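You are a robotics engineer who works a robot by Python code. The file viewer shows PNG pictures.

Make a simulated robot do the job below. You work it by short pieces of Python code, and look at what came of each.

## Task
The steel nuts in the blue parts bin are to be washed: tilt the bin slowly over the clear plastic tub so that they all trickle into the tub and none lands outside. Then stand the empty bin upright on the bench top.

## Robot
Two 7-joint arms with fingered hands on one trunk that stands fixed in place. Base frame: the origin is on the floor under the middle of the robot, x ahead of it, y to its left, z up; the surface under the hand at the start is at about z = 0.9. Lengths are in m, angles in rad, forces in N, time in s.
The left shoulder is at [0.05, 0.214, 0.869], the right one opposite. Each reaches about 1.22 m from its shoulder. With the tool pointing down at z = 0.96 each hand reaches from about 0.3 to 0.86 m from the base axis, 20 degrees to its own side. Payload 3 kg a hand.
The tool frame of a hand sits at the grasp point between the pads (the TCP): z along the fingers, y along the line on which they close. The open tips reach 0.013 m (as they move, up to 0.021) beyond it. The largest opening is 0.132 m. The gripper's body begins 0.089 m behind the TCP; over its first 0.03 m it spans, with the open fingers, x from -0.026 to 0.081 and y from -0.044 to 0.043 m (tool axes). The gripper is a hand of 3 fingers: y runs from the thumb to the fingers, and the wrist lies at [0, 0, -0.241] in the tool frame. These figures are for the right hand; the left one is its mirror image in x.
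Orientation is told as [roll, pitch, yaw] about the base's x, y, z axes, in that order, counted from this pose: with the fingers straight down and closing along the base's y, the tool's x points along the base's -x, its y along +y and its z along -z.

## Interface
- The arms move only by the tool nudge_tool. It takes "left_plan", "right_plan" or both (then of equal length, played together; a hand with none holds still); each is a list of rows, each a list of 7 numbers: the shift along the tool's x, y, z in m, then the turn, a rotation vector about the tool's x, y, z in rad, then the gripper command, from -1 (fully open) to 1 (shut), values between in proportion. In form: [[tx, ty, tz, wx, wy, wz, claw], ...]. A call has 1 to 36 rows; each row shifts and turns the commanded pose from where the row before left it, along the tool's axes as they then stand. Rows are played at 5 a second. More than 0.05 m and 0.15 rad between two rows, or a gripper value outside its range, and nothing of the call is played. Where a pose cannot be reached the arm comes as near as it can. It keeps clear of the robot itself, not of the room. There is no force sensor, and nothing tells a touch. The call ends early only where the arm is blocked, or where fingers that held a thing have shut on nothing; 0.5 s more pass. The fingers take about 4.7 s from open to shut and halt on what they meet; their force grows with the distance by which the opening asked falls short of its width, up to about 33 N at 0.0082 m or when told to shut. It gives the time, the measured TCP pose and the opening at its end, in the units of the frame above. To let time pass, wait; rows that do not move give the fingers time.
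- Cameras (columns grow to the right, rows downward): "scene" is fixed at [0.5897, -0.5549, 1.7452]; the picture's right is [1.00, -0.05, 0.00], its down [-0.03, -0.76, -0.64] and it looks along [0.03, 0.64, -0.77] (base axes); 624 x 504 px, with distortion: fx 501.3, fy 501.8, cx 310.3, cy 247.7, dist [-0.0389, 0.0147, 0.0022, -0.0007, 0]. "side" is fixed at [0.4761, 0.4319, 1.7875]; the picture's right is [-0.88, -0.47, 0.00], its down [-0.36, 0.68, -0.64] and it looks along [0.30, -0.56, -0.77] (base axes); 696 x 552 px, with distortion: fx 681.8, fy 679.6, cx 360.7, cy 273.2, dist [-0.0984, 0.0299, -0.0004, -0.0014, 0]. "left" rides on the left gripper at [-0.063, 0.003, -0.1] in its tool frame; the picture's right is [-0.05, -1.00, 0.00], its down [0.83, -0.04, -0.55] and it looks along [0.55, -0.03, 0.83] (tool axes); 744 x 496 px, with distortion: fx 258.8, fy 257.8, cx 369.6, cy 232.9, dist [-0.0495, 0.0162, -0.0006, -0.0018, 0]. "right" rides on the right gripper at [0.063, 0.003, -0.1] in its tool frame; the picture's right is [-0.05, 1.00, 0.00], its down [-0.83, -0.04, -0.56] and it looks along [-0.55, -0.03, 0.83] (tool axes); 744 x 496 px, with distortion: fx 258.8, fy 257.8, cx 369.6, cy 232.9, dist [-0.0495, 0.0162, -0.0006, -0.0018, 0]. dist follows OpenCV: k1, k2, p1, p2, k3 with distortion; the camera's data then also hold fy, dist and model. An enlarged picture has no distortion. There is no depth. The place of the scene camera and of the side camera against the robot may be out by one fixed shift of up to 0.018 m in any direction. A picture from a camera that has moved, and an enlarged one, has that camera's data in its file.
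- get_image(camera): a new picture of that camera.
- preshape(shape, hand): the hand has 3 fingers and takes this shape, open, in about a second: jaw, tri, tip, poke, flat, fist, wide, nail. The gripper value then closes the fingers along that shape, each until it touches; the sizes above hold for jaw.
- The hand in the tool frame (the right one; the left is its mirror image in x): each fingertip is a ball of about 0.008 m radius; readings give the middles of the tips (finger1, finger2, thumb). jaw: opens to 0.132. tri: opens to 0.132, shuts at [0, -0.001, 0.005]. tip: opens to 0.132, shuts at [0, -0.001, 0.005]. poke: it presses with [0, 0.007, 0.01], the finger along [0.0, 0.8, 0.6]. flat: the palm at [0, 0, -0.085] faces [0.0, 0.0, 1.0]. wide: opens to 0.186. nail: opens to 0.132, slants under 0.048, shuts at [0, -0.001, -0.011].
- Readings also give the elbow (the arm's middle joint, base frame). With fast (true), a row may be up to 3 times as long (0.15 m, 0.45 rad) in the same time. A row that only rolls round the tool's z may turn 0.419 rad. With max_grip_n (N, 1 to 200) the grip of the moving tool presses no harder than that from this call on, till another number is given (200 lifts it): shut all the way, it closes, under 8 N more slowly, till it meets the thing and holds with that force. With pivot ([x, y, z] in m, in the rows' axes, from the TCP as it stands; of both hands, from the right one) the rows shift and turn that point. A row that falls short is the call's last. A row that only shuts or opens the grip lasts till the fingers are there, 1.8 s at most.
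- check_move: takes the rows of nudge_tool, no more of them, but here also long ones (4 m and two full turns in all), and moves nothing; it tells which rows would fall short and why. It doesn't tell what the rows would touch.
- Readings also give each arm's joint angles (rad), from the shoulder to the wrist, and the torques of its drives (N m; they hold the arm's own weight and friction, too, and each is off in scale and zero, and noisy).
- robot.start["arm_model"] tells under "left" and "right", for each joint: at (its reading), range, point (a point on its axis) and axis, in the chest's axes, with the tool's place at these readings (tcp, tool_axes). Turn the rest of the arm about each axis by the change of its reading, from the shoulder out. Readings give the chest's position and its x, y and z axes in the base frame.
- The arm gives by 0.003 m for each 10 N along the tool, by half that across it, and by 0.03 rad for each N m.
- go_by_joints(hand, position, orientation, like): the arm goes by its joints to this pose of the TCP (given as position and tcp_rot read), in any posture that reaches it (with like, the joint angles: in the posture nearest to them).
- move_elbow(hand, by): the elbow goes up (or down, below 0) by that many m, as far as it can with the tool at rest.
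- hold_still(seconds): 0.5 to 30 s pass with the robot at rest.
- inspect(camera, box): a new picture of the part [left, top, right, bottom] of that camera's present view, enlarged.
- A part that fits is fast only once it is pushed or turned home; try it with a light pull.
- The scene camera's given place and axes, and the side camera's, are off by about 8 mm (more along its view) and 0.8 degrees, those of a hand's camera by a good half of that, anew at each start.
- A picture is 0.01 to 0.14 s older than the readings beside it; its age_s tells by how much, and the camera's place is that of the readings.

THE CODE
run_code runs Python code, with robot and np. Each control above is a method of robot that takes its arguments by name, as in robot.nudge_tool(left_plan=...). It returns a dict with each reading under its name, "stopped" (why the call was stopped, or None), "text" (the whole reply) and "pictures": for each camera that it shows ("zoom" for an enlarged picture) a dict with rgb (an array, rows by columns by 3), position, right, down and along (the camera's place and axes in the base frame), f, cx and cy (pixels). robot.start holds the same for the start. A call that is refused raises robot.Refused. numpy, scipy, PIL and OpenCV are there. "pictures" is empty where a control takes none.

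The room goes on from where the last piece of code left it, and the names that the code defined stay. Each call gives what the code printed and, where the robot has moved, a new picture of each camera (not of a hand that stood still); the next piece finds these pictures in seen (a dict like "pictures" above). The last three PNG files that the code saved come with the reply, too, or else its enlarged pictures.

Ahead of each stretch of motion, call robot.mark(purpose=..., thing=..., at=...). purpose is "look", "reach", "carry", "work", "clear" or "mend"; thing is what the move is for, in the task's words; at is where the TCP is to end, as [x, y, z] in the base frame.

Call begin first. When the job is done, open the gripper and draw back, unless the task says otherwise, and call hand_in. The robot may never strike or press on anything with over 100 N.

Request:
begin()

```text
The code runs in /workdir/runs/start0.
clock: 0.0
left_position: [0.4166, 0.1314, 1.2484]
left_tcp_rot: [-0.002, 0.001, -0.058]
left_gripper_width: 0.1317
left_shape: jaw
left_fingertips: [[-0.0118, 0.0742, 0.0056], [0.0121, 0.0743, 0.0051], [0.0004, -0.0749, 0.0041]]
left_joint angles: [-0.222, 0.003, -0.002, 0.293, 0.003, 0.654, 1.735]
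left_joint torques: [0.71, -8.02, 0.04, -5.07, 0.13, -0.12, -0.1]
left_elbow: [0.1719, 0.1885, 1.5175]
right_position: [0.3715, -0.2284, 1.2486]
right_tcp_rot: [0.0, -0.001, -0.059]
right_gripper_width: 0.132
right_shape: jaw
right_fingertips: [[0.012, 0.0741, 0.0048], [-0.0116, 0.0741, 0.0048], [-0.0001, -0.0749, 0.0043]]
right_joint angles: [0.117, -0.044, -0.033, 0.332, 0.07, 0.649, -1.611]
right_joint torques: [0.24, -6.05, 0.72, -4.87, 0.05, 0.04, -0.04]
right_elbow: [0.1238, -0.2063, 1.5176]
chest position: [-0.0002, 0.0004, 0.9534]
chest axes: [[1.0, 0.0, 0.0], [0.0, 1.0, 0.0], [0.0, 0.0, 1.0]]
at 0 s; pictures: scene, right, left, side
```

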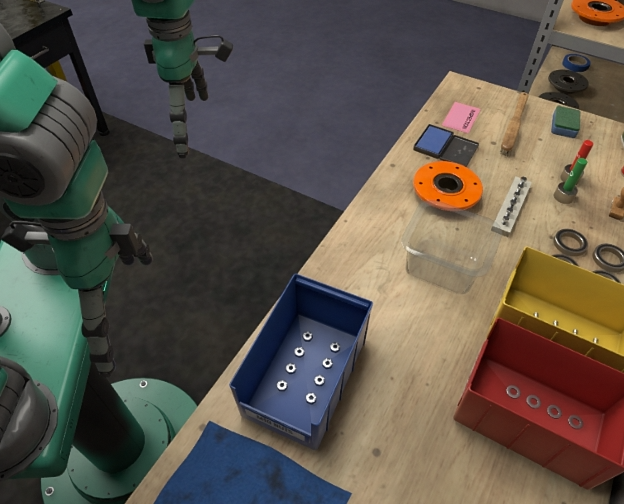

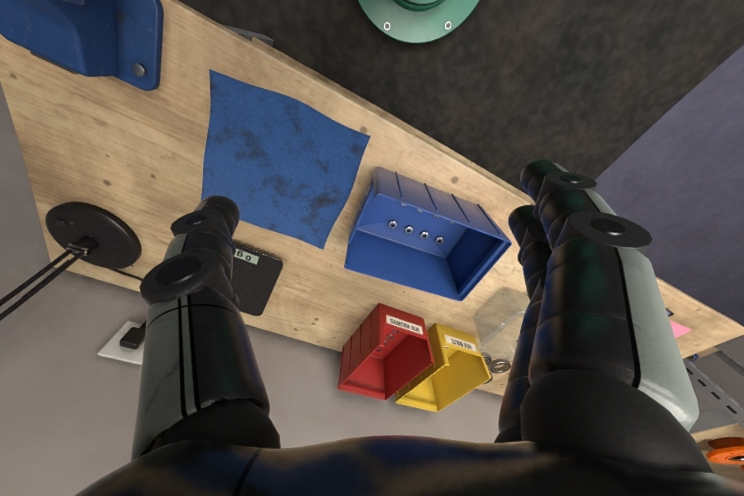

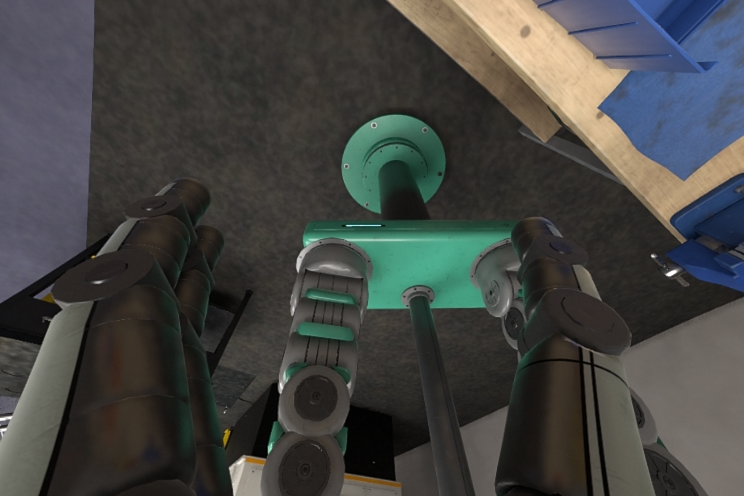

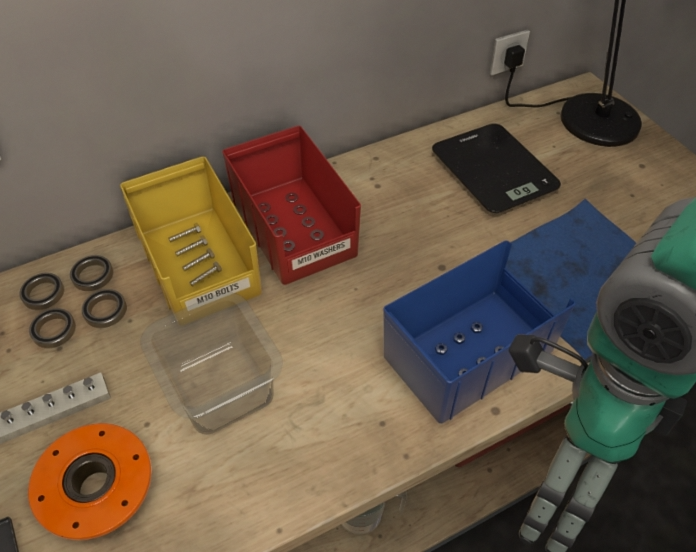

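```python
import json
print(robot.start.keys())
print(json.dumps(robot.start['arm_model']))
for k,p in robot.start['pictures'].items():
    print(k,{a:b for a,b in p.items() if a!='rgb'})
z1=robot.inspect(camera='scene',box=[210,260,410,460])
z2=robot.inspect(camera='side',box=[370,220,590,440])
z3=robot.inspect(camera='right',box=[330,150,530,320])
for z in (z1,z2,z3):
    print({a:b for a,b in z['pictures']['zoom'].items() if a!='rgb'}, z['pictures']['zoom']['rgb'].shape)
```

```text
dict_keys(['stopped', 'text', 'clock', 'left_position', 'left_tcp_rot', 'left_gripper_width', 'left_shape', 'left_fingertips', 'left_joint angles', 'left_joint torques', 'left_elbow', 'right_position', 'right_tcp_rot', 'right_gripper_width', 'right_shape', 'right_fingertips', 'right_joint angles', 'right_joint torques', 'right_elbow', 'chest position', 'chest axes', 'pictures', 'arm_model'])
{"left": {"at": [-0.22183, 0.00297, -0.00157, 0.29252, 0.00349, 0.65397, 1.73556], "range": [[-2.46091, 2.46091], [-0.41888, 0.64577], [-0.62832, 0.62832], [-0.29671, 0.64577], [-2.86234, 2.86234], [-0.68068, 0.68068], [-3.00197, 3.00197]], "point": [[0.05, 0.2137, -0.085], [0.0507, 0.2136, 0.1515], [0.0519, 0.2132, 0.303], [0.173, 0.1851, 0.5618], [0.2413, 0.1696, 0.5907], [0.4166, 0.1298, 0.5359], [0.4166, 0.1298, 0.4759]], "axis": [[0.0, 0.0, 1.0], [0.6598, 2.9265, 0.0], [-1.951, 0.4399, 0.0177], [0.8799, 3.902, 0.0126], [-0.9014, 0.2045, -0.3816], [0.6638, 2.9257, -0.0001], [-0.0003, 0.0001, 1.0]], "slides": [false, false, false, false, false, false, false], "tcp": [0.4167, 0.1298, 0.2946], "tool_axes": [[-0.9983, 0.0583, -0.0003], [0.0583, 0.9983, -0.0001], [0.0003, -0.0001, -1.0]]}, "right": {"at": [0.11606, -0.04381, -0.03246, 0.33161, 0.06964, 0.64891, -1.61146], "range": [[-2.46091, 2.46091],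 [-0.41888, 0.64577], [-0.62832, 0.62832], [-0.29671, 0.64577], [-2.86234, 2.86234], [-0.68068, 0.68068], [-3.00197, 3.00197]], "point": [[0.05, -0.2138, -0.085], [0.0401, -0.2126, 0.1512], [0.0206, -0.2078, 0.3013], [0.123, -0.2035, 0.5647], [0.1931, -0.2105, 0.5925], [0.3718, -0.2283, 0.5357], [0.3718, -0.2282, 0.4757]], "axis": [[0.0, 0.0, -1.0], [0.3476, 2.9798, 0.0], [1.9693, -0.2297, 0.2626], [0.4964, 3.9607, -0.258], [0.9257, -0.0921, 0.3668], [0.2968, 2.9853, 0.0006], [-0.0001, 0.0002, -1.0]], "slides": [false, false, false, false, false, false, false], "tcp": [0.3718, -0.2282, 0.2944], "tool_axes": [[-0.9983, 0.0585, 0.0001], [0.0585, 0.9983, 0.0002], [-0.0001, 0.0002, -1.0]]}}
scene {'position': array([ 0.5897, -0.5549,  1.7452]), 'right': array([ 0.999 , -0.0454,  0.    ]), 'down': array([-0.0347, -0.7645, -0.6436]), 'along': array([ 0.0292,  0.643 , -0.7653]), 'f': 501.3, 'cx': 310.3, 'cy': 247.7, 'fy': 501.8, 'dist': array([-0.0389,  0.0147,  0.0022, -0.0007,  0.    ]), 'model': 'radial', 'age_s': 0.035}
right {'position': array([ 0.3101, -0.2197,  1.3467]), 'right': array([1.091e-01, 9.940e-01, 6.000e-04]), 'down': array([ 0.8269, -0.091 ,  0.555 ]), 'along': array([ 0.5517, -0.06  , -0.8319]), 'f': 258.8, 'cx': 369.6, 'cy': 232.9, 'fy': 257.8, 'dist': array([-0.0495,  0.0162, -0.0006, -0.0018,  0.    ]), 'model': 'radial', 'age_s': 0.042}
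left {'position': array([0.4802, 0.1291, 1.3494]), 'right': array([-6.7e-03, -1.0e+00,  2.0e-04]), 'down': array([-0.8313,  0.0057,  0.5557]), 'along': array([-0.5557,  0.0036, -0.8313]), 'f': 258.8, 'cx': 369.6, 'cy': 232.9, 'fy': 257.8, 'dist': array([-0.0495,  0.0162, -0.0006, -0.0018,  0.    ]), 'model': 'radial', 'age_s': 0.037}
side {'position': array([0.4761, 0.4319, 1.7875]), 'right': array([-0.8821, -0.4711,  0.    ]), 'down': array([-0.3625,  0.6787, -0.6387]), 'along': array([ 0.3009, -0.5634, -0.7695]), 'f': 681.8, 'cx': 360.7, 'cy': 273.2, 'fy': 679.6, 'dist': array([-0.0984,  0.0299, -0.0004, -0.0014,  0.    ]), 'model': 'radial', 'age_s': 0.023}
{'position': array([ 0.5897, -0.5549,  1.7452]), 'right': array([ 0.999 , -0.0454,  0.    ]), 'down': array([-0.0347, -0.7645, -0.6436]), 'along': array([ 0.0292,  0.643 , -0.7653]), 'f': 1255.1, 'cx': 312.5, 'cy': -30.8, 'age_s': 0.035} (503, 624, 3)
{'position': array([0.4761, 0.4319, 1.7875]), 'right': array([-0.8821, -0.4711,  0.    ]), 'down': array([-0.3625,  0.6787, -0.6387]), 'along': array([ 0.3009, -0.5634, -0.7695]), 'f': 1668.0, 'cx': 50.7, 'cy': 132.1, 'age_s': 0.023} (549, 696, 3)
{'position': array([ 0.3101, -0.2197,  1.3467]), 'right': array([1.091e-01, 9.940e-01, 6.000e-04]), 'down': array([ 0.8269, -0.091 ,  0.555 ]), 'along': array([ 0.5517, -0.06  , -0.8319]), 'f': 741.0, 'cx': 193.3, 'cy': 243.5, 'age_s': 0.042} (500, 744, 3)
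at 0 s; pictures: 002_zoom.png, 003_zoom.png, 004_zoom.png
```

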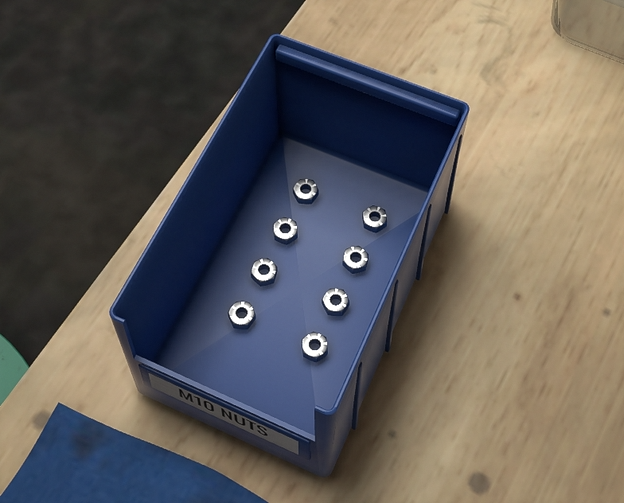

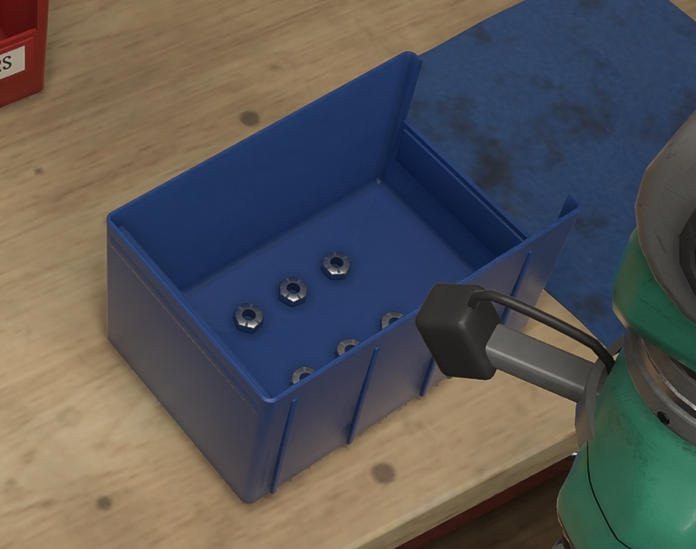

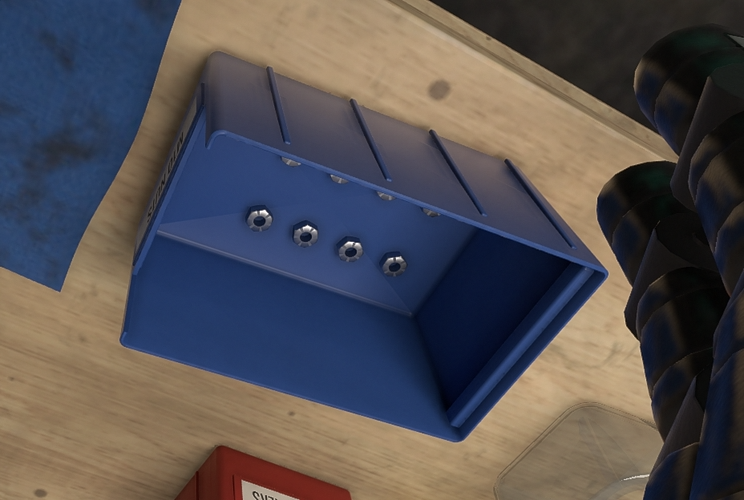

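```python
z4=robot.inspect(camera='scene',box=[385,185,515,305])
z5=robot.inspect(camera='side',box=[125,280,305,445])
z6=robot.inspect(camera='scene',box=[220,365,340,460])
for z in (z4,z5,z6):
    print({a:b for a,b in z['pictures']['zoom'].items() if a in('f','cx','cy')}, z['pictures']['zoom']['rgb'].shape)
```

```text
{'f': 2087.8, 'cx': -273.7, 'cy': 263.8} (503, 624, 3)
{'f': 2221.4, 'cx': 829.0, 'cy': -22.4} (549, 696, 3)
{'f': 2591.7, 'cx': 469.1, 'cy': -602.2} (503, 624, 3)
at 0 s; pictures: 005_zoom.png, 006_zoom.png, 007_zoom.png
```

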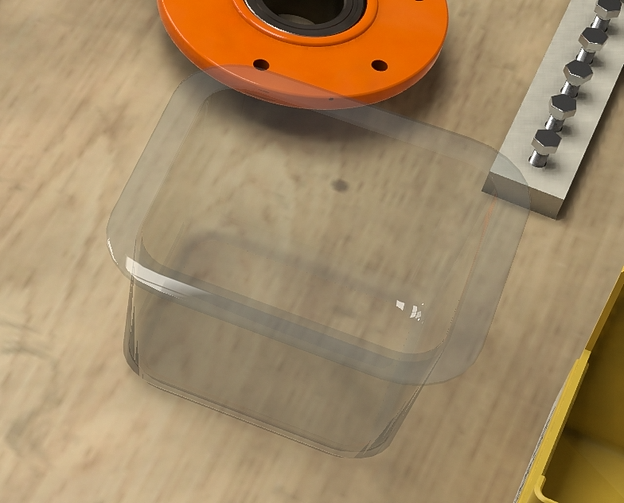

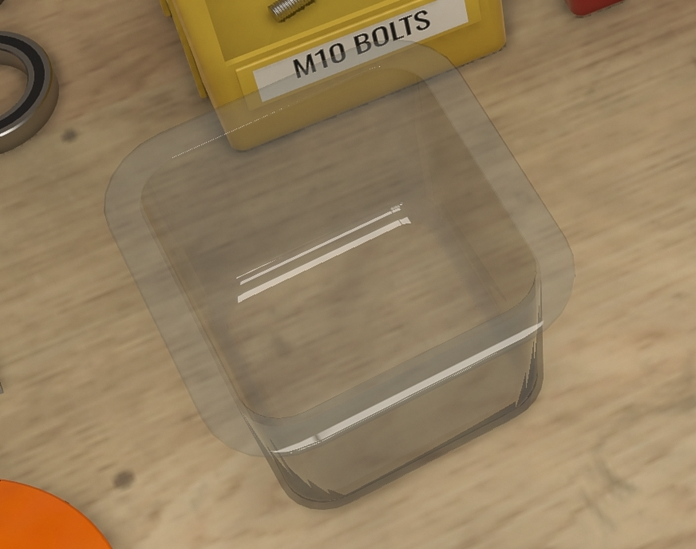

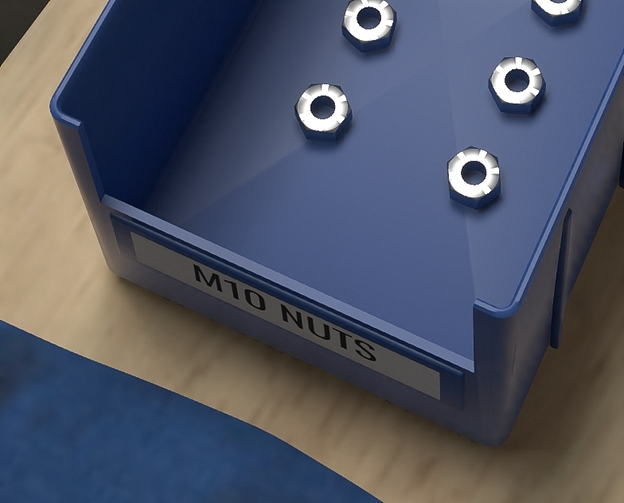

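```python
import cv2
from scipy.spatial.transform import Rotation as Rot
from scipy.optimize import least_squares
np.set_printoptions(precision=4,suppress=True,linewidth=160)
def Z(z): return z['pictures']['zoom']
def ray(p,uv):
    f=p['f'];fy=p.get('fy',f)
    if 'dist' in p:
        K=np.array([[f,0,p['cx']],[0,fy,p['cy']],[0,0,1]])
        x,y=cv2.undistortPoints(np.array([[uv]],float),K,np.array(p['dist']))[0,0]
    else:
        x=(uv[0]-p['cx'])/f;y=(uv[1]-p['cy'])/fy
    d=p['along']+x*p['right']+y*p['down']
    return np.array(p['position']),d/np.linalg.norm(d)
def proj(p,X):
    X=np.atleast_2d(X)-p['position']
    c=np.stack([X@p['right'],X@p['down'],X@p['along']],1)
    f=p['f'];fy=p.get('fy',f)
    K=np.array([[f,0,p['cx']],[0,fy,p['cy']],[0,0,1]])
    return cv2.projectPoints(c,np.zeros(3),np.zeros(3),K,np.array(p.get('dist',np.zeros(5)),float))[0][:,0]
def tri(obs):
    A=np.zeros((3,3));b=np.zeros(3);rs=[]
    for p,uv in obs:
        o,d=ray(p,uv);M=np.eye(3)-np.outer(d,d);A+=M;b+=M@o;rs.append((o,M))
    X=np.linalg.solve(A,b)
    return X,np.array([np.linalg.norm(M@(X-o)) for o,M in rs])
def onz(p,uv,z):
    o,d=ray(p,uv);return o+d*(z-o[2])/d[2]
S,D,Rr=Z(z1),Z(z2),Z(z3)
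pts={'A':[(S,(275,36)),(D,(270,401)),(Rr,(606,275))],
'B':[(S,(467,105)),(D,(109,215)),(Rr,(460,440))],
'C':[(S,(332,413)),(D,(413,53)),(Rr,(122,343))],
'D':[(S,(112,315)),(D,(577,205)),(Rr,(214,133))],
'n1':[(S,(375,215)),(D,(248,314)),(Rr,(394,266))],
'n2':[(S,(356,257)),(D,(292,288)),(Rr,(350,251))],
'n3':[(S,(336,299)),(D,(336,262)),(Rr,(305,236))],
'n4':[(S,(315,344)),(Rr,(259,220))],
'k1':[(S,(479,482)),(D,(249,118))],
'k2':[(D,(383,472)),(Rr,(439,90))],
'Ab':[(D,(250,503))],
}
for k,o in pts.items():
    if len(o)>1: print(k,*tri(o))
```

```text
A [ 0.5837 -0.0163  1.0207] [0.0077 0.0055 0.0098]
B [ 0.7134 -0.0836  1.0208] [0.0093 0.0065 0.0115]
C [ 0.6066 -0.29    1.0169] [0.0101 0.0042 0.0103]
D [ 0.4774 -0.2228  1.0172] [0.0081 0.0062 0.0114]
n1 [ 0.6391 -0.1141  0.9304] [0.0177 0.0097 0.0156]
n2 [ 0.6233 -0.1453  0.9291] [0.0174 0.0098 0.0152]
n3 [ 0.607  -0.1761  0.9292] [0.0175 0.01   0.015 ]
n4 [ 0.6031 -0.1952  0.8932] [0.0099 0.0099]
k1 [ 0.7081 -0.29    0.9052] [0.0021 0.0021]
k2 [ 0.52   -0.0824  0.8882] [0.0082 0.0082]
at 0 s; pictures: none, as the robot has not moved
```

```python
z7=robot.inspect(camera='scene',box=[140,50,240,170])
z8=robot.inspect(camera='scene',box=[50,280,150,390])
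z9=robot.inspect(camera='side',box=[500,440,640,552])
def Rtool(rpy):
    return Rot.from_euler('xyz',rpy).as_matrix()@np.diag([-1,1,-1.])
st=robot.start
for h in('left','right'):
    R=Rtool(st[h+'_tcp_rot']);P=np.array(st[h+'_position'])
    T=np.array(st[h+'_fingertips'])@R.T+P
    print(h,T)
    for z in (z7,z8,z9): print(proj(Z(z),T))
```

```text
left [[0.4327 0.2048 1.2426]
 [0.4088 0.2063 1.2432]
 [0.4119 0.0566 1.2445]]
[[356.3021 224.7927]
 [299.4351 223.1608]
 [261.3102 451.1805]]
[[ 771.4545 -805.8818]
 [ 708.8036 -807.6796]
 [ 666.8009 -556.4679]]
[[ 212.7069  449.2096]
 [ 346.7409  523.9777]
 [ 557.46   -183.2585]]
right [[ 0.3639 -0.1537  1.2438]
 [ 0.3875 -0.1551  1.2438]
 [ 0.3672 -0.3032  1.2443]]
[[  18.8113  900.7774]
 [  95.2398  901.5563]
 [ -84.3485 1350.6496]]
[[399.6374 -61.1424]
 [483.8394 -60.2842]
 [285.9851 434.4866]]
[[  999.2105  -814.077 ]
 [  894.7026  -854.5719]
 [ 1088.8721 -1210.724 ]]
at 0 s; pictures: 008_zoom.png, 009_zoom.png, 010_zoom.png
```

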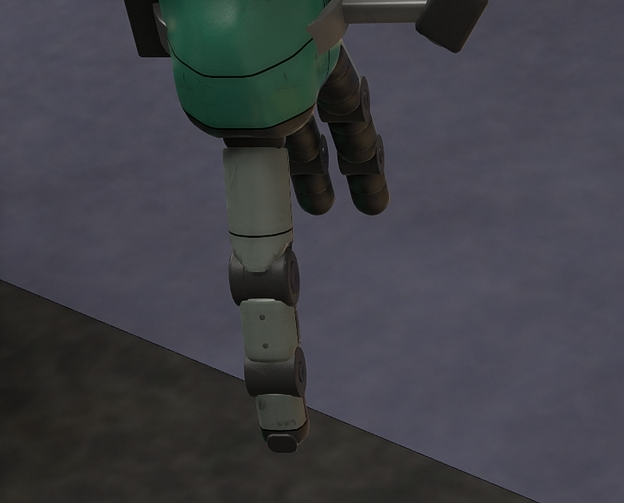

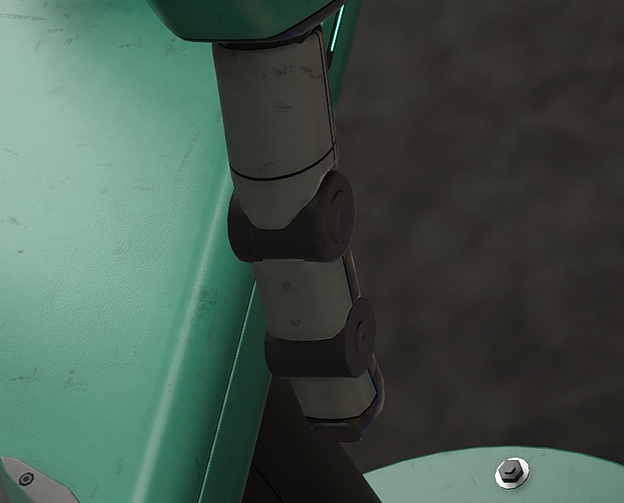

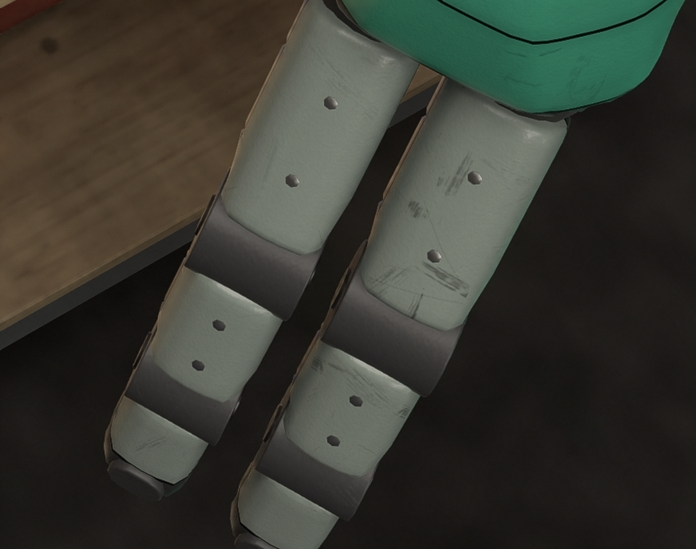

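```python
z10=robot.inspect(camera='scene',box=[420,230,624,504])
z11=robot.inspect(camera='side',box=[105,115,375,330])
z12=robot.inspect(camera='right',box=[325,275,545,425])
```

```text
at 0 s; pictures: 011_zoom.png, 012_zoom.png, 013_zoom.png
```

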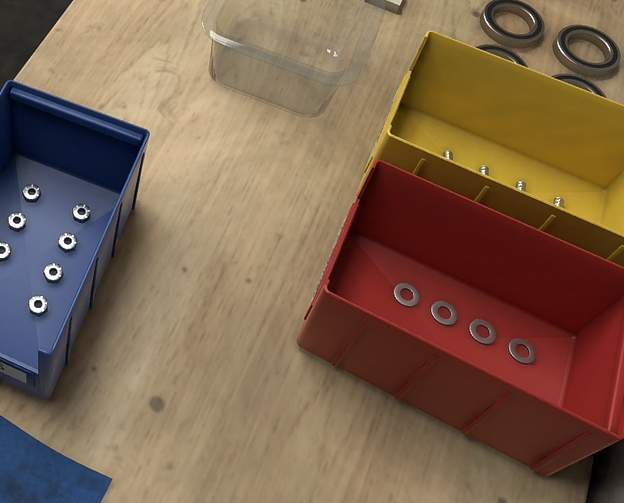

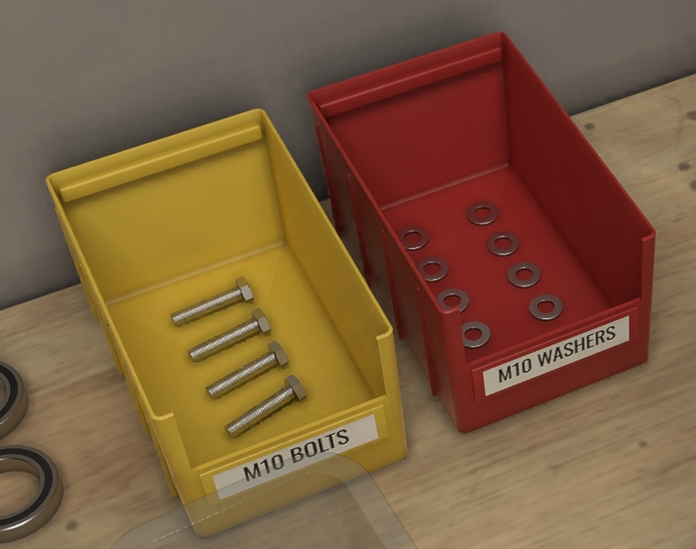

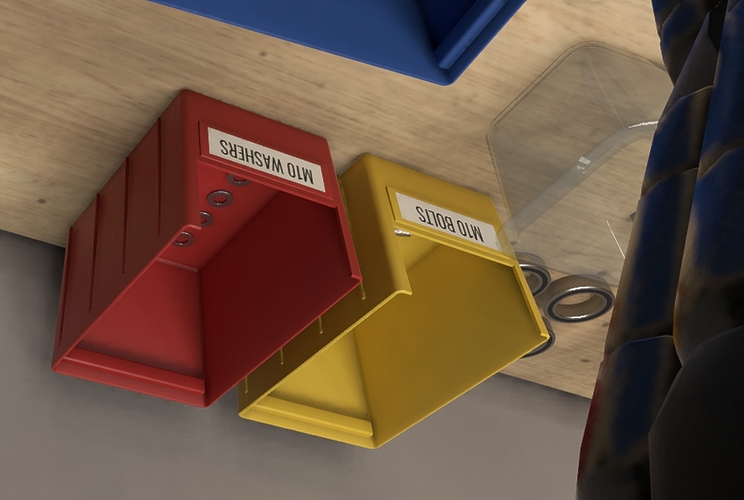

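```python
S2,D2,R2=Z(z10),Z(z11),Z(z12)
def tag(p,n): p['cam']=n; return p
for z in (z1,z4,z6,z7,z8,z10): tag(Z(z),'scene')
for z in (z2,z5,z9,z11): tag(Z(z),'side')
for z in (z3,z12): tag(Z(z),'right')
for k,p in robot.start['pictures'].items(): tag(p,k)
S0,D0,R0,L0=[robot.start['pictures'][k] for k in('scene','side','right','left')]
pts={'A':[(S,(275,36)),(D,(270,401)),(Rr,(606,275))],
'B':[(S,(467,105)),(D,(109,215)),(Rr,(460,440))],
'C':[(S,(332,413)),(D,(413,53)),(Rr,(122,343))],
'D':[(S,(112,315)),(D,(577,205)),(Rr,(214,133))],
'n1':[(S,(375,215)),(Rr,(394,266))],
'n2':[(S,(356,257)),(D,(248,314)),(Rr,(350,251))],
'n3':[(S,(336,299)),(D,(292,288)),(Rr,(305,236))],
'n4':[(S,(315,344)),(D,(336,262)),(Rr,(259,220))],
'k1':[(S,(479,482)),(D,(249,118))],
'k2':[(D,(383,472)),(Rr,(439,90))],
'k3':[(Z(z4),(340,185)),(Z(z5),(123,479))],
'r1':[(S2,(326,290)),(D2,(653,233)),(R2,(187,226))],
'r2':[(S2,(379,160)),(D2,(443,311)),(R2,(360,282))],
'r3':[(D2,(310,94)),(R2,(206,406))],
'r4':[(D2,(501,33)),(R2,(53,369))],
'y1':[(S2,(429,32)),(D2,(156,418)),(R2,(548,336))],
'y2':[(S2,(388,133)),(D2,(391,331)),(R2,(399,291))],
'y3':[(D2,(48,178)),(R2,(375,447))],
'y4':[(D2,(260,110)),(R2,(240,415))],
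}
known=[]
def tips(st,h):
    R=Rtool(st[h+'_tcp_rot']);P=np.array(st[h+'_position'])
    return np.array(st[h+'_fingertips'])@R.T+P
TL,TR=tips(st,'left'),tips(st,'right')
known=[(Z(z7),(370,196),TL[0]),(Z(z7),(316,196),TL[1]),(Z(z7),(286,426),TL[2]),(Z(z8),(345,398),TR[2]),(Z(z9),(155,448),TL[0]),(Z(z9),(283,521),TL[1])]
cams=['scene','side','right']
cal={c:np.zeros(6) for c in cams+['left']}
def corr(p,cal_=None):
    c=(cal_ or cal)[p['cam']]
    q=dict(p);M=np.stack([p['right'],p['down'],p['along']],1)
    q['position']=p['position']+M@c[:3]
    M2=M@Rot.from_rotvec(c[3:]).as_matrix()
    q['right'],q['down'],q['along']=M2.T
    return q
def bundle():
    global cal
    names=list(pts)
    def res(x):
        c={k:x[6*i:6*i+6] for i,k in enumerate(cams)}
        sh=x[18:21];X=x[21:].reshape(-1,3);r=[]
        for n,Xn in zip(names,X):
            for p,uv in pts[n]: r+=list((proj(corr(p,c),Xn)[0]-uv)/1.5)
        for p,uv,Xk in known: r+=list((proj(corr(p,c),Xk)[0]-uv)/(p['f']*0.002))
        for k,p in (('scene',S0),('side',D0)):
            M=np.stack([p['right'],p['down'],p['along']],1)
            r+=list((c[k][:3]-M.T@sh)/np.array([.005,.005,.008]));r+=list(c[k][3:]/0.009)
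        r+=list(sh/0.009);r+=list(c['right'][:3]/0.003);r+=list(c['right'][3:]/0.005)
        i=names.index
        r+=[(X[i(a),2]-X[i('A'),2])/0.001 for a in ['B','C','D','r1','r2','r3','r4','y1','y2','y3','y4']]
        r+=[(X[i(a),2]-X[i('k1'),2])/0.001 for a in ['k2','k3']]
        return np.array(r)
    x0=np.r_[np.zeros(21),np.concatenate([tri(pts[n])[0] for n in names])]
    s=least_squares(res,x0,loss='soft_l1')
    for i,k in enumerate(cams): cal[k]=s.x[6*i:6*i+6]
    print(s.cost,np.abs(s.fun).max(),cal,s.x[18:21])
    return dict(zip(names,s.x[21:].reshape(-1,3)))
W=bundle()
for k in W: print(k,W[k],tri([(corr(p),uv) for p,uv in pts[k]])[1])
for a,b in ('AB','BC','CD','DA'): print(a,b,np.linalg.norm(W[a]-W[b]),np.degrees(np.arctan2(*(W[b]-W[a])[1::-1])))
```

```text
14.1261692963791 2.203752906091836 {'scene': array([-0.0176,  0.0077, -0.0004, -0.0055,  0.0087,  0.0099]), 'side': array([ 0.0055,  0.0021, -0.0001,  0.0022,  0.007 , -0.005 ]), 'right': array([-0.0029,  0.0051,  0.0007, -0.0073,  0.0005, -0.0018]), 'left': array([0., 0., 0., 0., 0., 0.])} [-0.0085 -0.003  -0.0028]
A [ 0.5766 -0.0256  1.0244] [0.0003 0.0008 0.0007]
B [ 0.7046 -0.0925  1.0248] [0.0004 0.001  0.0012]
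C [ 0.598  -0.2962  1.0242] [0.0013 0.0016 0.0009]
D [ 0.4707 -0.2297  1.0242] [0.0007 0.0008 0.0003]
n1 [ 0.6445 -0.1114  0.9121] [0.0005 0.0005]
n2 [ 0.6281 -0.1438  0.9119] [0.0002 0.0005 0.0004]
n3 [ 0.6115 -0.1753  0.9119] [0.0003 0.0004 0.0004]
n4 [ 0.5945 -0.2072  0.912 ] [0.0001 0.0003 0.0003]
k1 [ 0.6957 -0.3017  0.9007] [0. 0.]
k2 [ 0.5151 -0.0866  0.9009] [0. 0.]
k3 [0.9475 0.1732 0.9006] [0.0002 0.0002]
r1 [ 0.8314 -0.2568  1.0243] [0.0003 0.0001 0.0003]
r2 [ 0.9123 -0.1365  1.0247] [0.0004 0.001  0.0007]
r3 [ 1.1005 -0.2633  1.0246] [0.0001 0.0001]
r4 [ 1.0211 -0.3832  1.0243] [0.0002 0.0002]
y1 [1.0112 0.0131 1.0241] [0.0003 0.0003 0.0001]
y2 [ 0.9303 -0.1075  1.0245] [0.0002 0.0001 0.0002]
y3 [ 1.2009 -0.1135  1.0243] [0. 0.]
y4 [ 1.1208 -0.2342  1.0244] [0.0003 0.0003]
A B 0.14441761817920842 -27.6046889660688
B C 0.22980086261275684 -117.61852318449588
C D 0.14360100402622852 152.43852551145798
D A 0.2299097817653248 62.58487204560446
at 0 s; pictures: none, as the robot has not moved
```

```python
from PIL import Image, ImageDraw
Bc=(W['A']+W['B']+W['C']+W['D'])/4; Bc[2]=0.9007
ang=np.radians(-117.5)
RB=Rot.from_euler('z',ang).as_matrix()  # bin frame: x to the front (low wall), z up
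def toB(X): return (np.array(X)-Bc)@RB
def fromB(x): return np.array(x)@RB.T+Bc
print(Bc,{k:toB(W[k]) for k in ['A','B','C','D','n1','n2','n3','n4']})
def T(o): 
    X,e=tri([(corr(p),uv) for p,uv in o]);return X,e
def onplane(p,uv,P,n):
    o,d=ray(corr(p),uv);return o+d*((P-o)@n)/(d@n)
S6=Z(z6)
X,e=T([(S6,(473,366)),(D,(405,123))]);print('front low corner C',toB(X),e)
for nm,uv in dict(lipC_out=(473,372),lipC_in=(473,360),lipD_out=(103,204),lipD_in=(106,195),botC=(495,446),botD=(115,275),postC=(475,305),postD=(79,122),lab1=(131,233),lab2=(440,372),lab3=(440,402)).items():
    print(nm,toB(onplane(S6,uv,fromB([0.116,0,0]),RB[:,0])),toB(onz(corr(S6),uv,0.9007)))
print('floor corner C',toB(T([(D,(379,181)),(Rr,(152,232))])[0]),toB(onz(corr(D),(379,181),0.9037)))
print('floor corner B',toB(onz(corr(Rr),(414,316),0.9037)),'A',toB(onz(corr(S),(283,137),0.9037)))
print('Ab',toB(onz(corr(D),(250,503),0.9007)),'Bb',toB(onz(corr(D),(108,338),0.9007)))
print('ledge',toB(T([(S,(456,118)),(Rr,(450,424))])[0]))
for uv in [(306,189),(286,229),(264,270),(242,313)]: print(toB(onz(corr(S),uv,0.912)))
print('rib tops',[toB(onplane(Rr,uv,fromB([0,-0.073,0]),RB[:,1])) for uv in [(288,141),(388,179),(484,213),(574,246),(270,68),(352,100)]])
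# tub rim
S4,D5=corr(Z(z4)),corr(Z(z5))
so=[(107,235),(125,190),(150,135),(175,92),(200,70),(235,64),(350,98),(430,122),(495,148),(522,175),(530,205),(515,260),(495,315),(475,362),(455,380),(425,384),(130,278),(112,258)]
do=[(104,208),(115,170),(145,142),(200,118),(300,78),(400,42),(440,45),(465,75),(520,160),(565,235),(575,275),(565,305),(545,328),(255,456),(220,445),(195,415),(160,340),(120,255)]
for zz in (0.96,0.98,1.0,1.01,1.02):
    a=np.array([onz(S4,uv,zz) for uv in so])[:,:2];b=np.array([onz(D5,uv,zz) for uv in do])[:,:2]
    print(zz,cv2.minAreaRect((a*1000).astype('f4')),cv2.minAreaRect((b*1000).astype('f4')))
```

```text
[ 0.5875 -0.161   0.9007] {'A': array([-0.1151, -0.0722,  0.1237]), 'B': array([-0.1148,  0.0722,  0.1241]), 'C': array([0.115 , 0.0718, 0.1235]), 'D': array([ 0.1149, -0.0718,  0.1235]), 'n1': array([-0.0704,  0.0277,  0.0114]), 'n2': array([-0.034 ,  0.028 ,  0.0112]), 'n3': array([0.0016, 0.0279, 0.0112]), 'n4': array([0.0377, 0.0276, 0.0113])}
front low corner C [0.1142 0.061  0.0665] [0.0002 0.0002]
lipC_out [0.116  0.0621 0.0675] [0.0946 0.0526 0.    ]
lipC_in [0.116  0.062  0.0775] [0.0911 0.051  0.    ]
lipD_out [ 0.116  -0.0627  0.068 ] [ 0.0944 -0.0832  0.    ]
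lipD_in [ 0.116  -0.0605  0.077 ] [ 0.0912 -0.0838  0.    ]
botC [0.116  0.0697 0.0107] [0.1128 0.0684 0.    ]
botD [ 0.116  -0.0657  0.0072] [ 0.1139 -0.0678 -0.    ]
postC [0.116  0.0626 0.1215] [0.0745 0.0443 0.    ]
postD [ 0.116  -0.0633  0.1268] [ 0.0724 -0.1049  0.    ]
lab1 [ 0.116  -0.0545  0.0536] [ 0.0993 -0.0698  0.    ]
lab2 [0.116  0.0512 0.0547] [0.0989 0.0429 0.    ]
lab3 [0.116  0.051  0.0281] [0.1075 0.0469 0.    ]
floor corner C [0.1042 0.0621 0.0129] [0.1105 0.0664 0.003 ]
floor corner B [-0.1133  0.0685  0.003 ] A [-0.109  -0.0653  0.003 ]
Ab [-0.1102 -0.07    0.    ] Bb [-0.1125  0.0689  0.    ]
ledge [-0.108   0.0678  0.1154]
[-0.0701 -0.0279  0.0113]
[-0.0338 -0.0276  0.0113]
[ 0.0022 -0.0283  0.0113]
[ 0.0379 -0.0282  0.0113]
rib tops [array([ 0.074 , -0.073 ,  0.1038]), array([ 0.016 , -0.073 ,  0.1059]), array([-0.0439, -0.073 ,  0.1047]), array([-0.103, -0.073,  0.105]), array([ 0.0745, -0.073 ,  0.0016]), array([ 0.0168, -0.073 ,  0.0026])]
0.96 ((907.6150512695312, 105.14991760253906), (167.3451690673828, 186.64230346679688), 60.414329528808594) ((910.4140625, 51.88020324707031), (175.00755310058594, 176.97085571289062), 56.936763763427734)
0.98 ((899.0123901367188, 88.10042572021484), (163.0570831298828, 181.8597869873047), 60.414344787597656) ((899.7647094726562, 61.05229187011719), (170.77108764648438, 172.68687438964844), 56.93675994873047)
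1.0 ((890.4095458984375, 71.05091857910156), (158.7689971923828, 177.07725524902344), 60.4143180847168) ((889.1153564453125, 70.2244873046875), (166.53466796875, 168.4028778076172), 56.93674850463867)
1.01 ((886.1082763671875, 62.526153564453125), (156.62496948242188, 174.6859588623047), 60.41433334350586) ((883.7906494140625, 74.81057739257812), (164.41644287109375, 166.26089477539062), 56.936744689941406)
1.02 ((881.8070068359375, 54.001373291015625), (154.48089599609375, 172.29464721679688), 60.41433334350586) ((878.4658203125, 79.39665222167969), (162.2982177734375, 164.118896484375), 56.936737060546875)
at 0 s; pictures: none, as the robot has not moved
```

```python
za=robot.inspect(camera='right',box=[110,180,330,470])
zb=robot.inspect(camera='right',box=[480,140,720,460])
zc=robot.inspect(camera='scene',box=[0,20,260,390])
```

```text
at 0 s; pictures: 014_zoom.png, 015_zoom.png, 016_zoom.png
```

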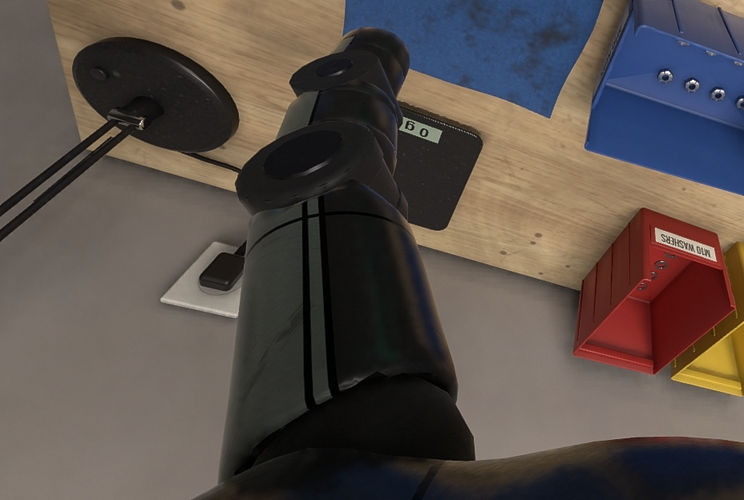

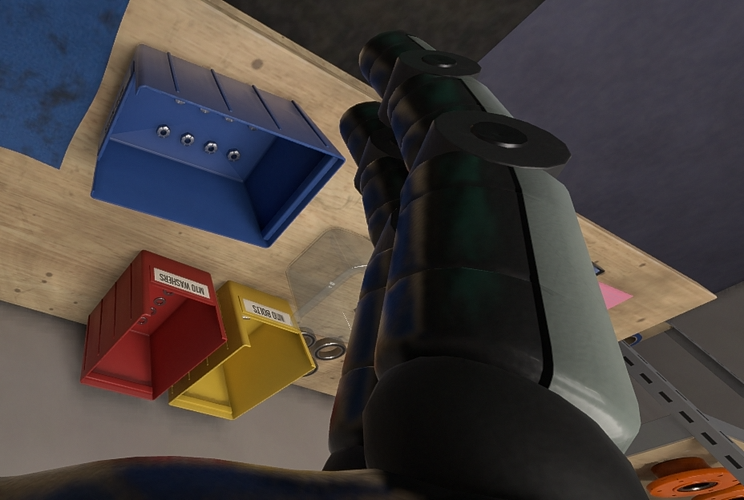

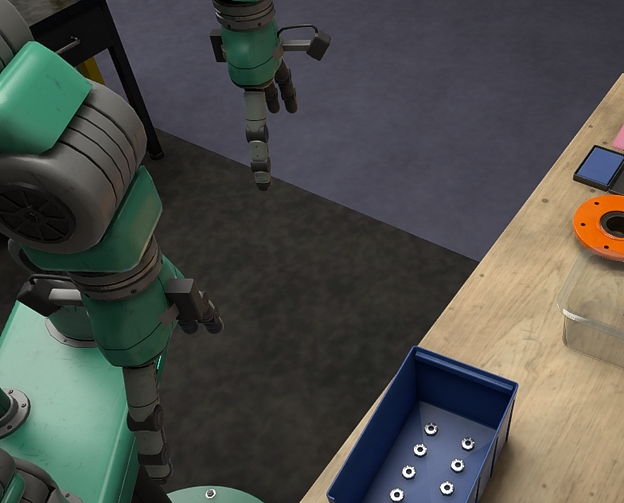

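```python
for z in (za,zb): tag(Z(z),'right')
tag(Z(zc),'scene')
RR0=Rtool(st['right_tcp_rot']);PR0=np.array(st['right_position'])
RL0=Rtool(st['left_tcp_rot']);PL0=np.array(st['left_position'])
def tl(p,uv,x,R,P,c=True):
    o,d=ray(corr(p) if c else p,uv);o=(o-P)@R;d=d@R;return o+d*(x-o[0])/d[0]
for c in (True,False):
  print('thumb',[tl(Z(za),uv,x,RR0,PR0,c) for uv,x in [((303,153),.012),((333,68),.011),((375,55),0)]])
  print('finger',[tl(Z(zb),uv,x,RR0,PR0,c) for uv,x in [((498,133),.023),((437,60),.022),((390,58),.012)]])
print('L thumb',[tl(Z(z7),uv,x,RL0,PL0) for uv,x in [((293,275),-.012),((301,370),-.011)]])
print('L finger',[tl(Z(z7),uv,x,RL0,PL0) for uv,x in [((365,98),-.023),((380,154),-.022)]])
print('R thumb',[tl(Z(z8),uv,x,RR0,PR0) for uv,x in [((337,213),-.012),((362,333),-.011)]])
print('R box',[tl(Z(zc),uv,x,RR0,PR0) for uv,x in [((180,288),-.04),((180,288),-.05)]])
def rr_sd(P,c,a,hx,hy,r):
    q=(P[:,:2]-c)@np.array([[np.cos(a),-np.sin(a)],[np.sin(a),np.cos(a)]])
    d=np.abs(q)-[hx-r,hy-r]
    return np.linalg.norm(np.maximum(d,0),axis=1)+np.minimum(d.max(1),0)-r
def rs(x):
    P=np.array([onz(S4,uv,x[0]) for uv in so]+[onz(D5,uv,x[0]) for uv in do])
    return rr_sd(P,x[1:3],*x[3:])
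s=least_squares(rs,[1,.889,.07,1.0,.082,.082,.025],loss='soft_l1',f_scale=.001);tubx=s.x;print(s.x,np.degrees(s.x[3]),s.fun)
def rr_pts(c,a,hx,hy,r,z):
    out=[]
    for k,(sx,sy) in enumerate([(1,1),(-1,1),(-1,-1),(1,-1)]):
        for t in np.linspace(0,np.pi/2,6)+k*np.pi/2: out.append([sx*(hx-r)+r*np.cos(t),sy*(hy-r)+r*np.sin(t),0])
    out.append(out[0])
    return np.array(out)@Rot.from_euler('z',a).as_matrix().T+[c[0],c[1],z]
for i,p in enumerate((S4,D5)):
    im=Image.fromarray(p['rgb']);d=ImageDraw.Draw(im)
    for m,z_,col in((0,tubx[0],'red'),(.014,tubx[0],'green'),(.022,.901,'blue')):
        d.line([tuple(u) for u in proj(p,rr_pts(tubx[1:3],tubx[3],tubx[4]-m,tubx[5]-m,max(tubx[6]-m,.012),z_))],fill=col)
    im.save(f't{i}.png')
```

```text
thumb [array([ 0.012 , -0.0533, -0.048 ]), array([ 0.011 , -0.0658, -0.0184]), array([ 0.    , -0.0734,  0.0077])]
finger [array([ 0.023 ,  0.0564, -0.0508]), array([ 0.022 ,  0.0674, -0.0204]), array([0.012 , 0.0747, 0.0052])]
thumb [array([ 0.012 , -0.0564, -0.0394]), array([ 0.011 , -0.0706, -0.0062]), array([ 0.    , -0.0776,  0.021 ])]
finger [array([ 0.023 ,  0.0672, -0.0413]), array([ 0.022 ,  0.0799, -0.0064]), array([0.012 , 0.0862, 0.02  ])]
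L thumb [array([-0.012 , -0.0646, -0.054 ]), array([-0.011 , -0.0778, -0.0227])]
L finger [array([-0.023 ,  0.0448, -0.0577]), array([-0.022 ,  0.0574, -0.0255])]
R thumb [array([-0.012 , -0.0581, -0.0527]), array([-0.011 , -0.0708, -0.021 ])]
R box [array([-0.04  , -0.0046, -0.1386]), array([-0.05  , -0.0221, -0.1582])]
[0.9981 0.8896 0.0702 1.0395 0.082  0.0876 0.0371] 59.55893129114461 [-0.0003 -0.0004  0.0012  0.0001  0.0005  0.0001 -0.0008  0.001   0.0004 -0.0001 -0.0002  0.0011  0.0009  0.0005  0.0014 -0.0005 -0.0008  0.0001 -0.0007
  0.     -0.0001 -0.001  -0.0031 -0.001   0.0028  0.0003  0.0006 -0.0003 -0.0003 -0.0003 -0.0003  0.      0.0006  0.0001 -0.0002 -0.0006]
at 0 s; pictures: t0.png, t1.png
```

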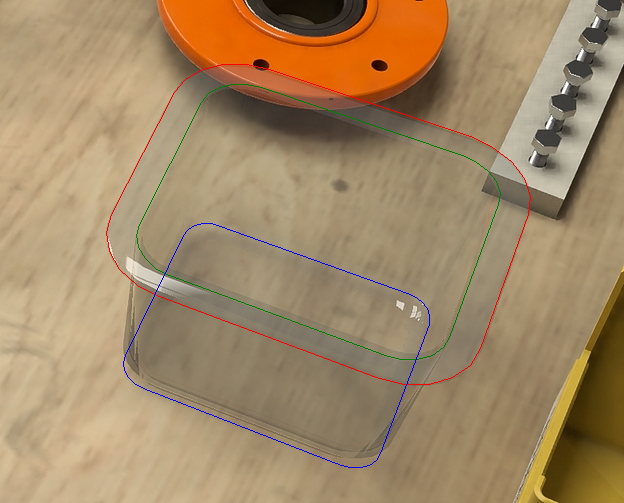

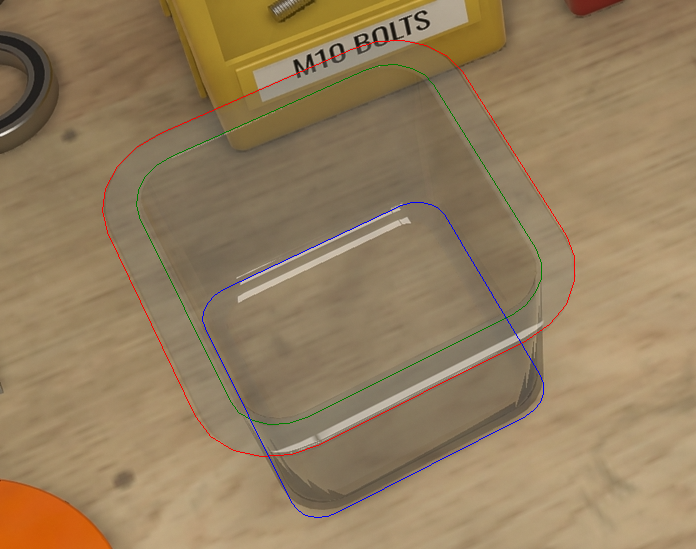

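```python
TUB=np.array([0.8896,0.0702,0.998])
def Rz(d): return Rot.from_euler('z',d,degrees=True).as_matrix()
def Ry(d): return Rot.from_euler('y',d,degrees=True).as_matrix()
def Rx(d): return Rot.from_euler('x',d,degrees=True).as_matrix()
G0=np.array([[0,-1,0],[-1,0,0],[0,0,-1.]]).T   # tool axes in bin frame: y to the back (thumb inside), z down
print(np.linalg.det(G0))
def Rhand(yaw,phi,roll=0): return Rz(yaw)@Rx(roll)@Ry(phi)@G0
def rows_from(P,R,poses):
    rows=[]
    for (P2,R2,c) in poses:
        rows.append([*map(float,R.T@(P2-P)),*map(float,Rot.from_matrix(R.T@R2).as_rotvec()),float(c)]);P,R=P2,R2
    return rows
GB=np.array([-0.115,0,0.054]);LIP=np.array([0.114,0,0.067])
Pg=fromB(GB);Rg=Rhand(-117.5,-8)
def pourpose(yaw,th,phi,back=0.02,zl=1.04):
    Rb=Rz(yaw)@Ry(th);lip=np.array([*TUB[:2],zl])-back*Rz(yaw)[:,0]
    return lip+Rb@(GB-LIP),Rhand(yaw,phi)
for h,P0,R0_ in (('right',PR0,RR0),('left',PL0,RL0)):
  for yaw in (-135,-150,-165):
    poses=[(Pg+[0,0,0.12],Rg,0),(Pg,Rg,0),(Pg+[0,0,0.15],Rg,0)]
    poses.append((np.array([0.76,0.02,1.2]),Rhand((yaw-117.5)/2,22),0))
    poses.append((np.array([0.86,0.06,1.25]),Rhand(yaw,50),0))
    for th,phi in((80,75),(90,95),(100,115),(110,126),(120,136),(130,146),(140,156)):
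        poses.append((*pourpose(yaw,th,phi),0))
    r=robot.check_move(**{h+'_plan':rows_from(P0,R0_,poses)})
    print(h,yaw,r['text'])
print(r.keys())
```

```text
1.0
right -135 right hand would fall short: row 4 (row 4: joint 6 at its end (1 is at the shoulder); short by 0.027 m and 0.087 rad; another posture of the arm reaches the last pose)
right fingertips at the last pose, as now bent (base frame): [[0.731, -0.071, 1.231], [0.748, -0.088, 1.231], [0.835, 0.016, 1.169]]
right -150 right hand would fall short: row 8, 9, 10, 11, 12 (row 8: joint 3, 7 at its end (1 is at the shoulder); short by 0.006 m and 0.035 rad; no clear posture reaches the last pose from here; it does with the tool turned by [-0.14, 0.227, 0.0] rad about the base axes)
right fingertips at the last pose, as now bent (base frame): [[0.7, -0.025, 1.231], [0.712, -0.046, 1.231], [0.823, 0.032, 1.169]]
right -165 right hand would fall short: row 7, 8, 9, 10, 11, 12 (row 7: joint 3 at its end (1 is at the shoulder); short by 0.005 m and 0.052 rad; no clear posture reaches the last pose from here; it does with the tool turned by [-0.07, 0.244, 0.0] rad about the base axes)
right fingertips at the last pose, as now bent (base frame): [[0.681, 0.027, 1.231], [0.687, 0.004, 1.231], [0.815, 0.051, 1.169]]
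left -135 left hand would fall short: row 4, 5, 6, 7 (row 4: joint 6 at its end (1 is at the shoulder); short by 0.142 m and 0.436 rad; another posture of the arm reaches the last pose)
left fingertips at the last pose, as now bent (base frame): [[0.748, -0.09, 1.232], [0.731, -0.073, 1.232], [0.835, 0.014, 1.171]]
left -150 left hand would fall short: row 4, 5, 6, 12 (row 4: joint 6 at its end (1 is at the shoulder); short by 0.139 m and 0.489 rad; another posture of the arm reaches the last pose)
left fingertips at the last pose, as now bent (base frame): [[0.712, -0.048, 1.232], [0.7, -0.028, 1.232], [0.823, 0.03, 1.171]]
left -165 left hand would fall short: row 4, 5, 12 (row 4: joint 6 at its end (1 is at the shoulder); short by 0.135 m and 0.524 rad; no clear posture reaches the last pose from here; it does with the tool turned by [-0.07, 0.244, 0.0] rad about the base axes)
left fingertips at the last pose, as now bent (base frame): [[0.687, 0.002, 1.232], [0.681, 0.025, 1.232], [0.816, 0.049, 1.171]]
dict_keys(['stopped', 'text', 'left hand would fall short', 'left fingertips at the last pose, as now bent (base frame)', 'pictures'])
at 0 s; pictures: scene, side
```

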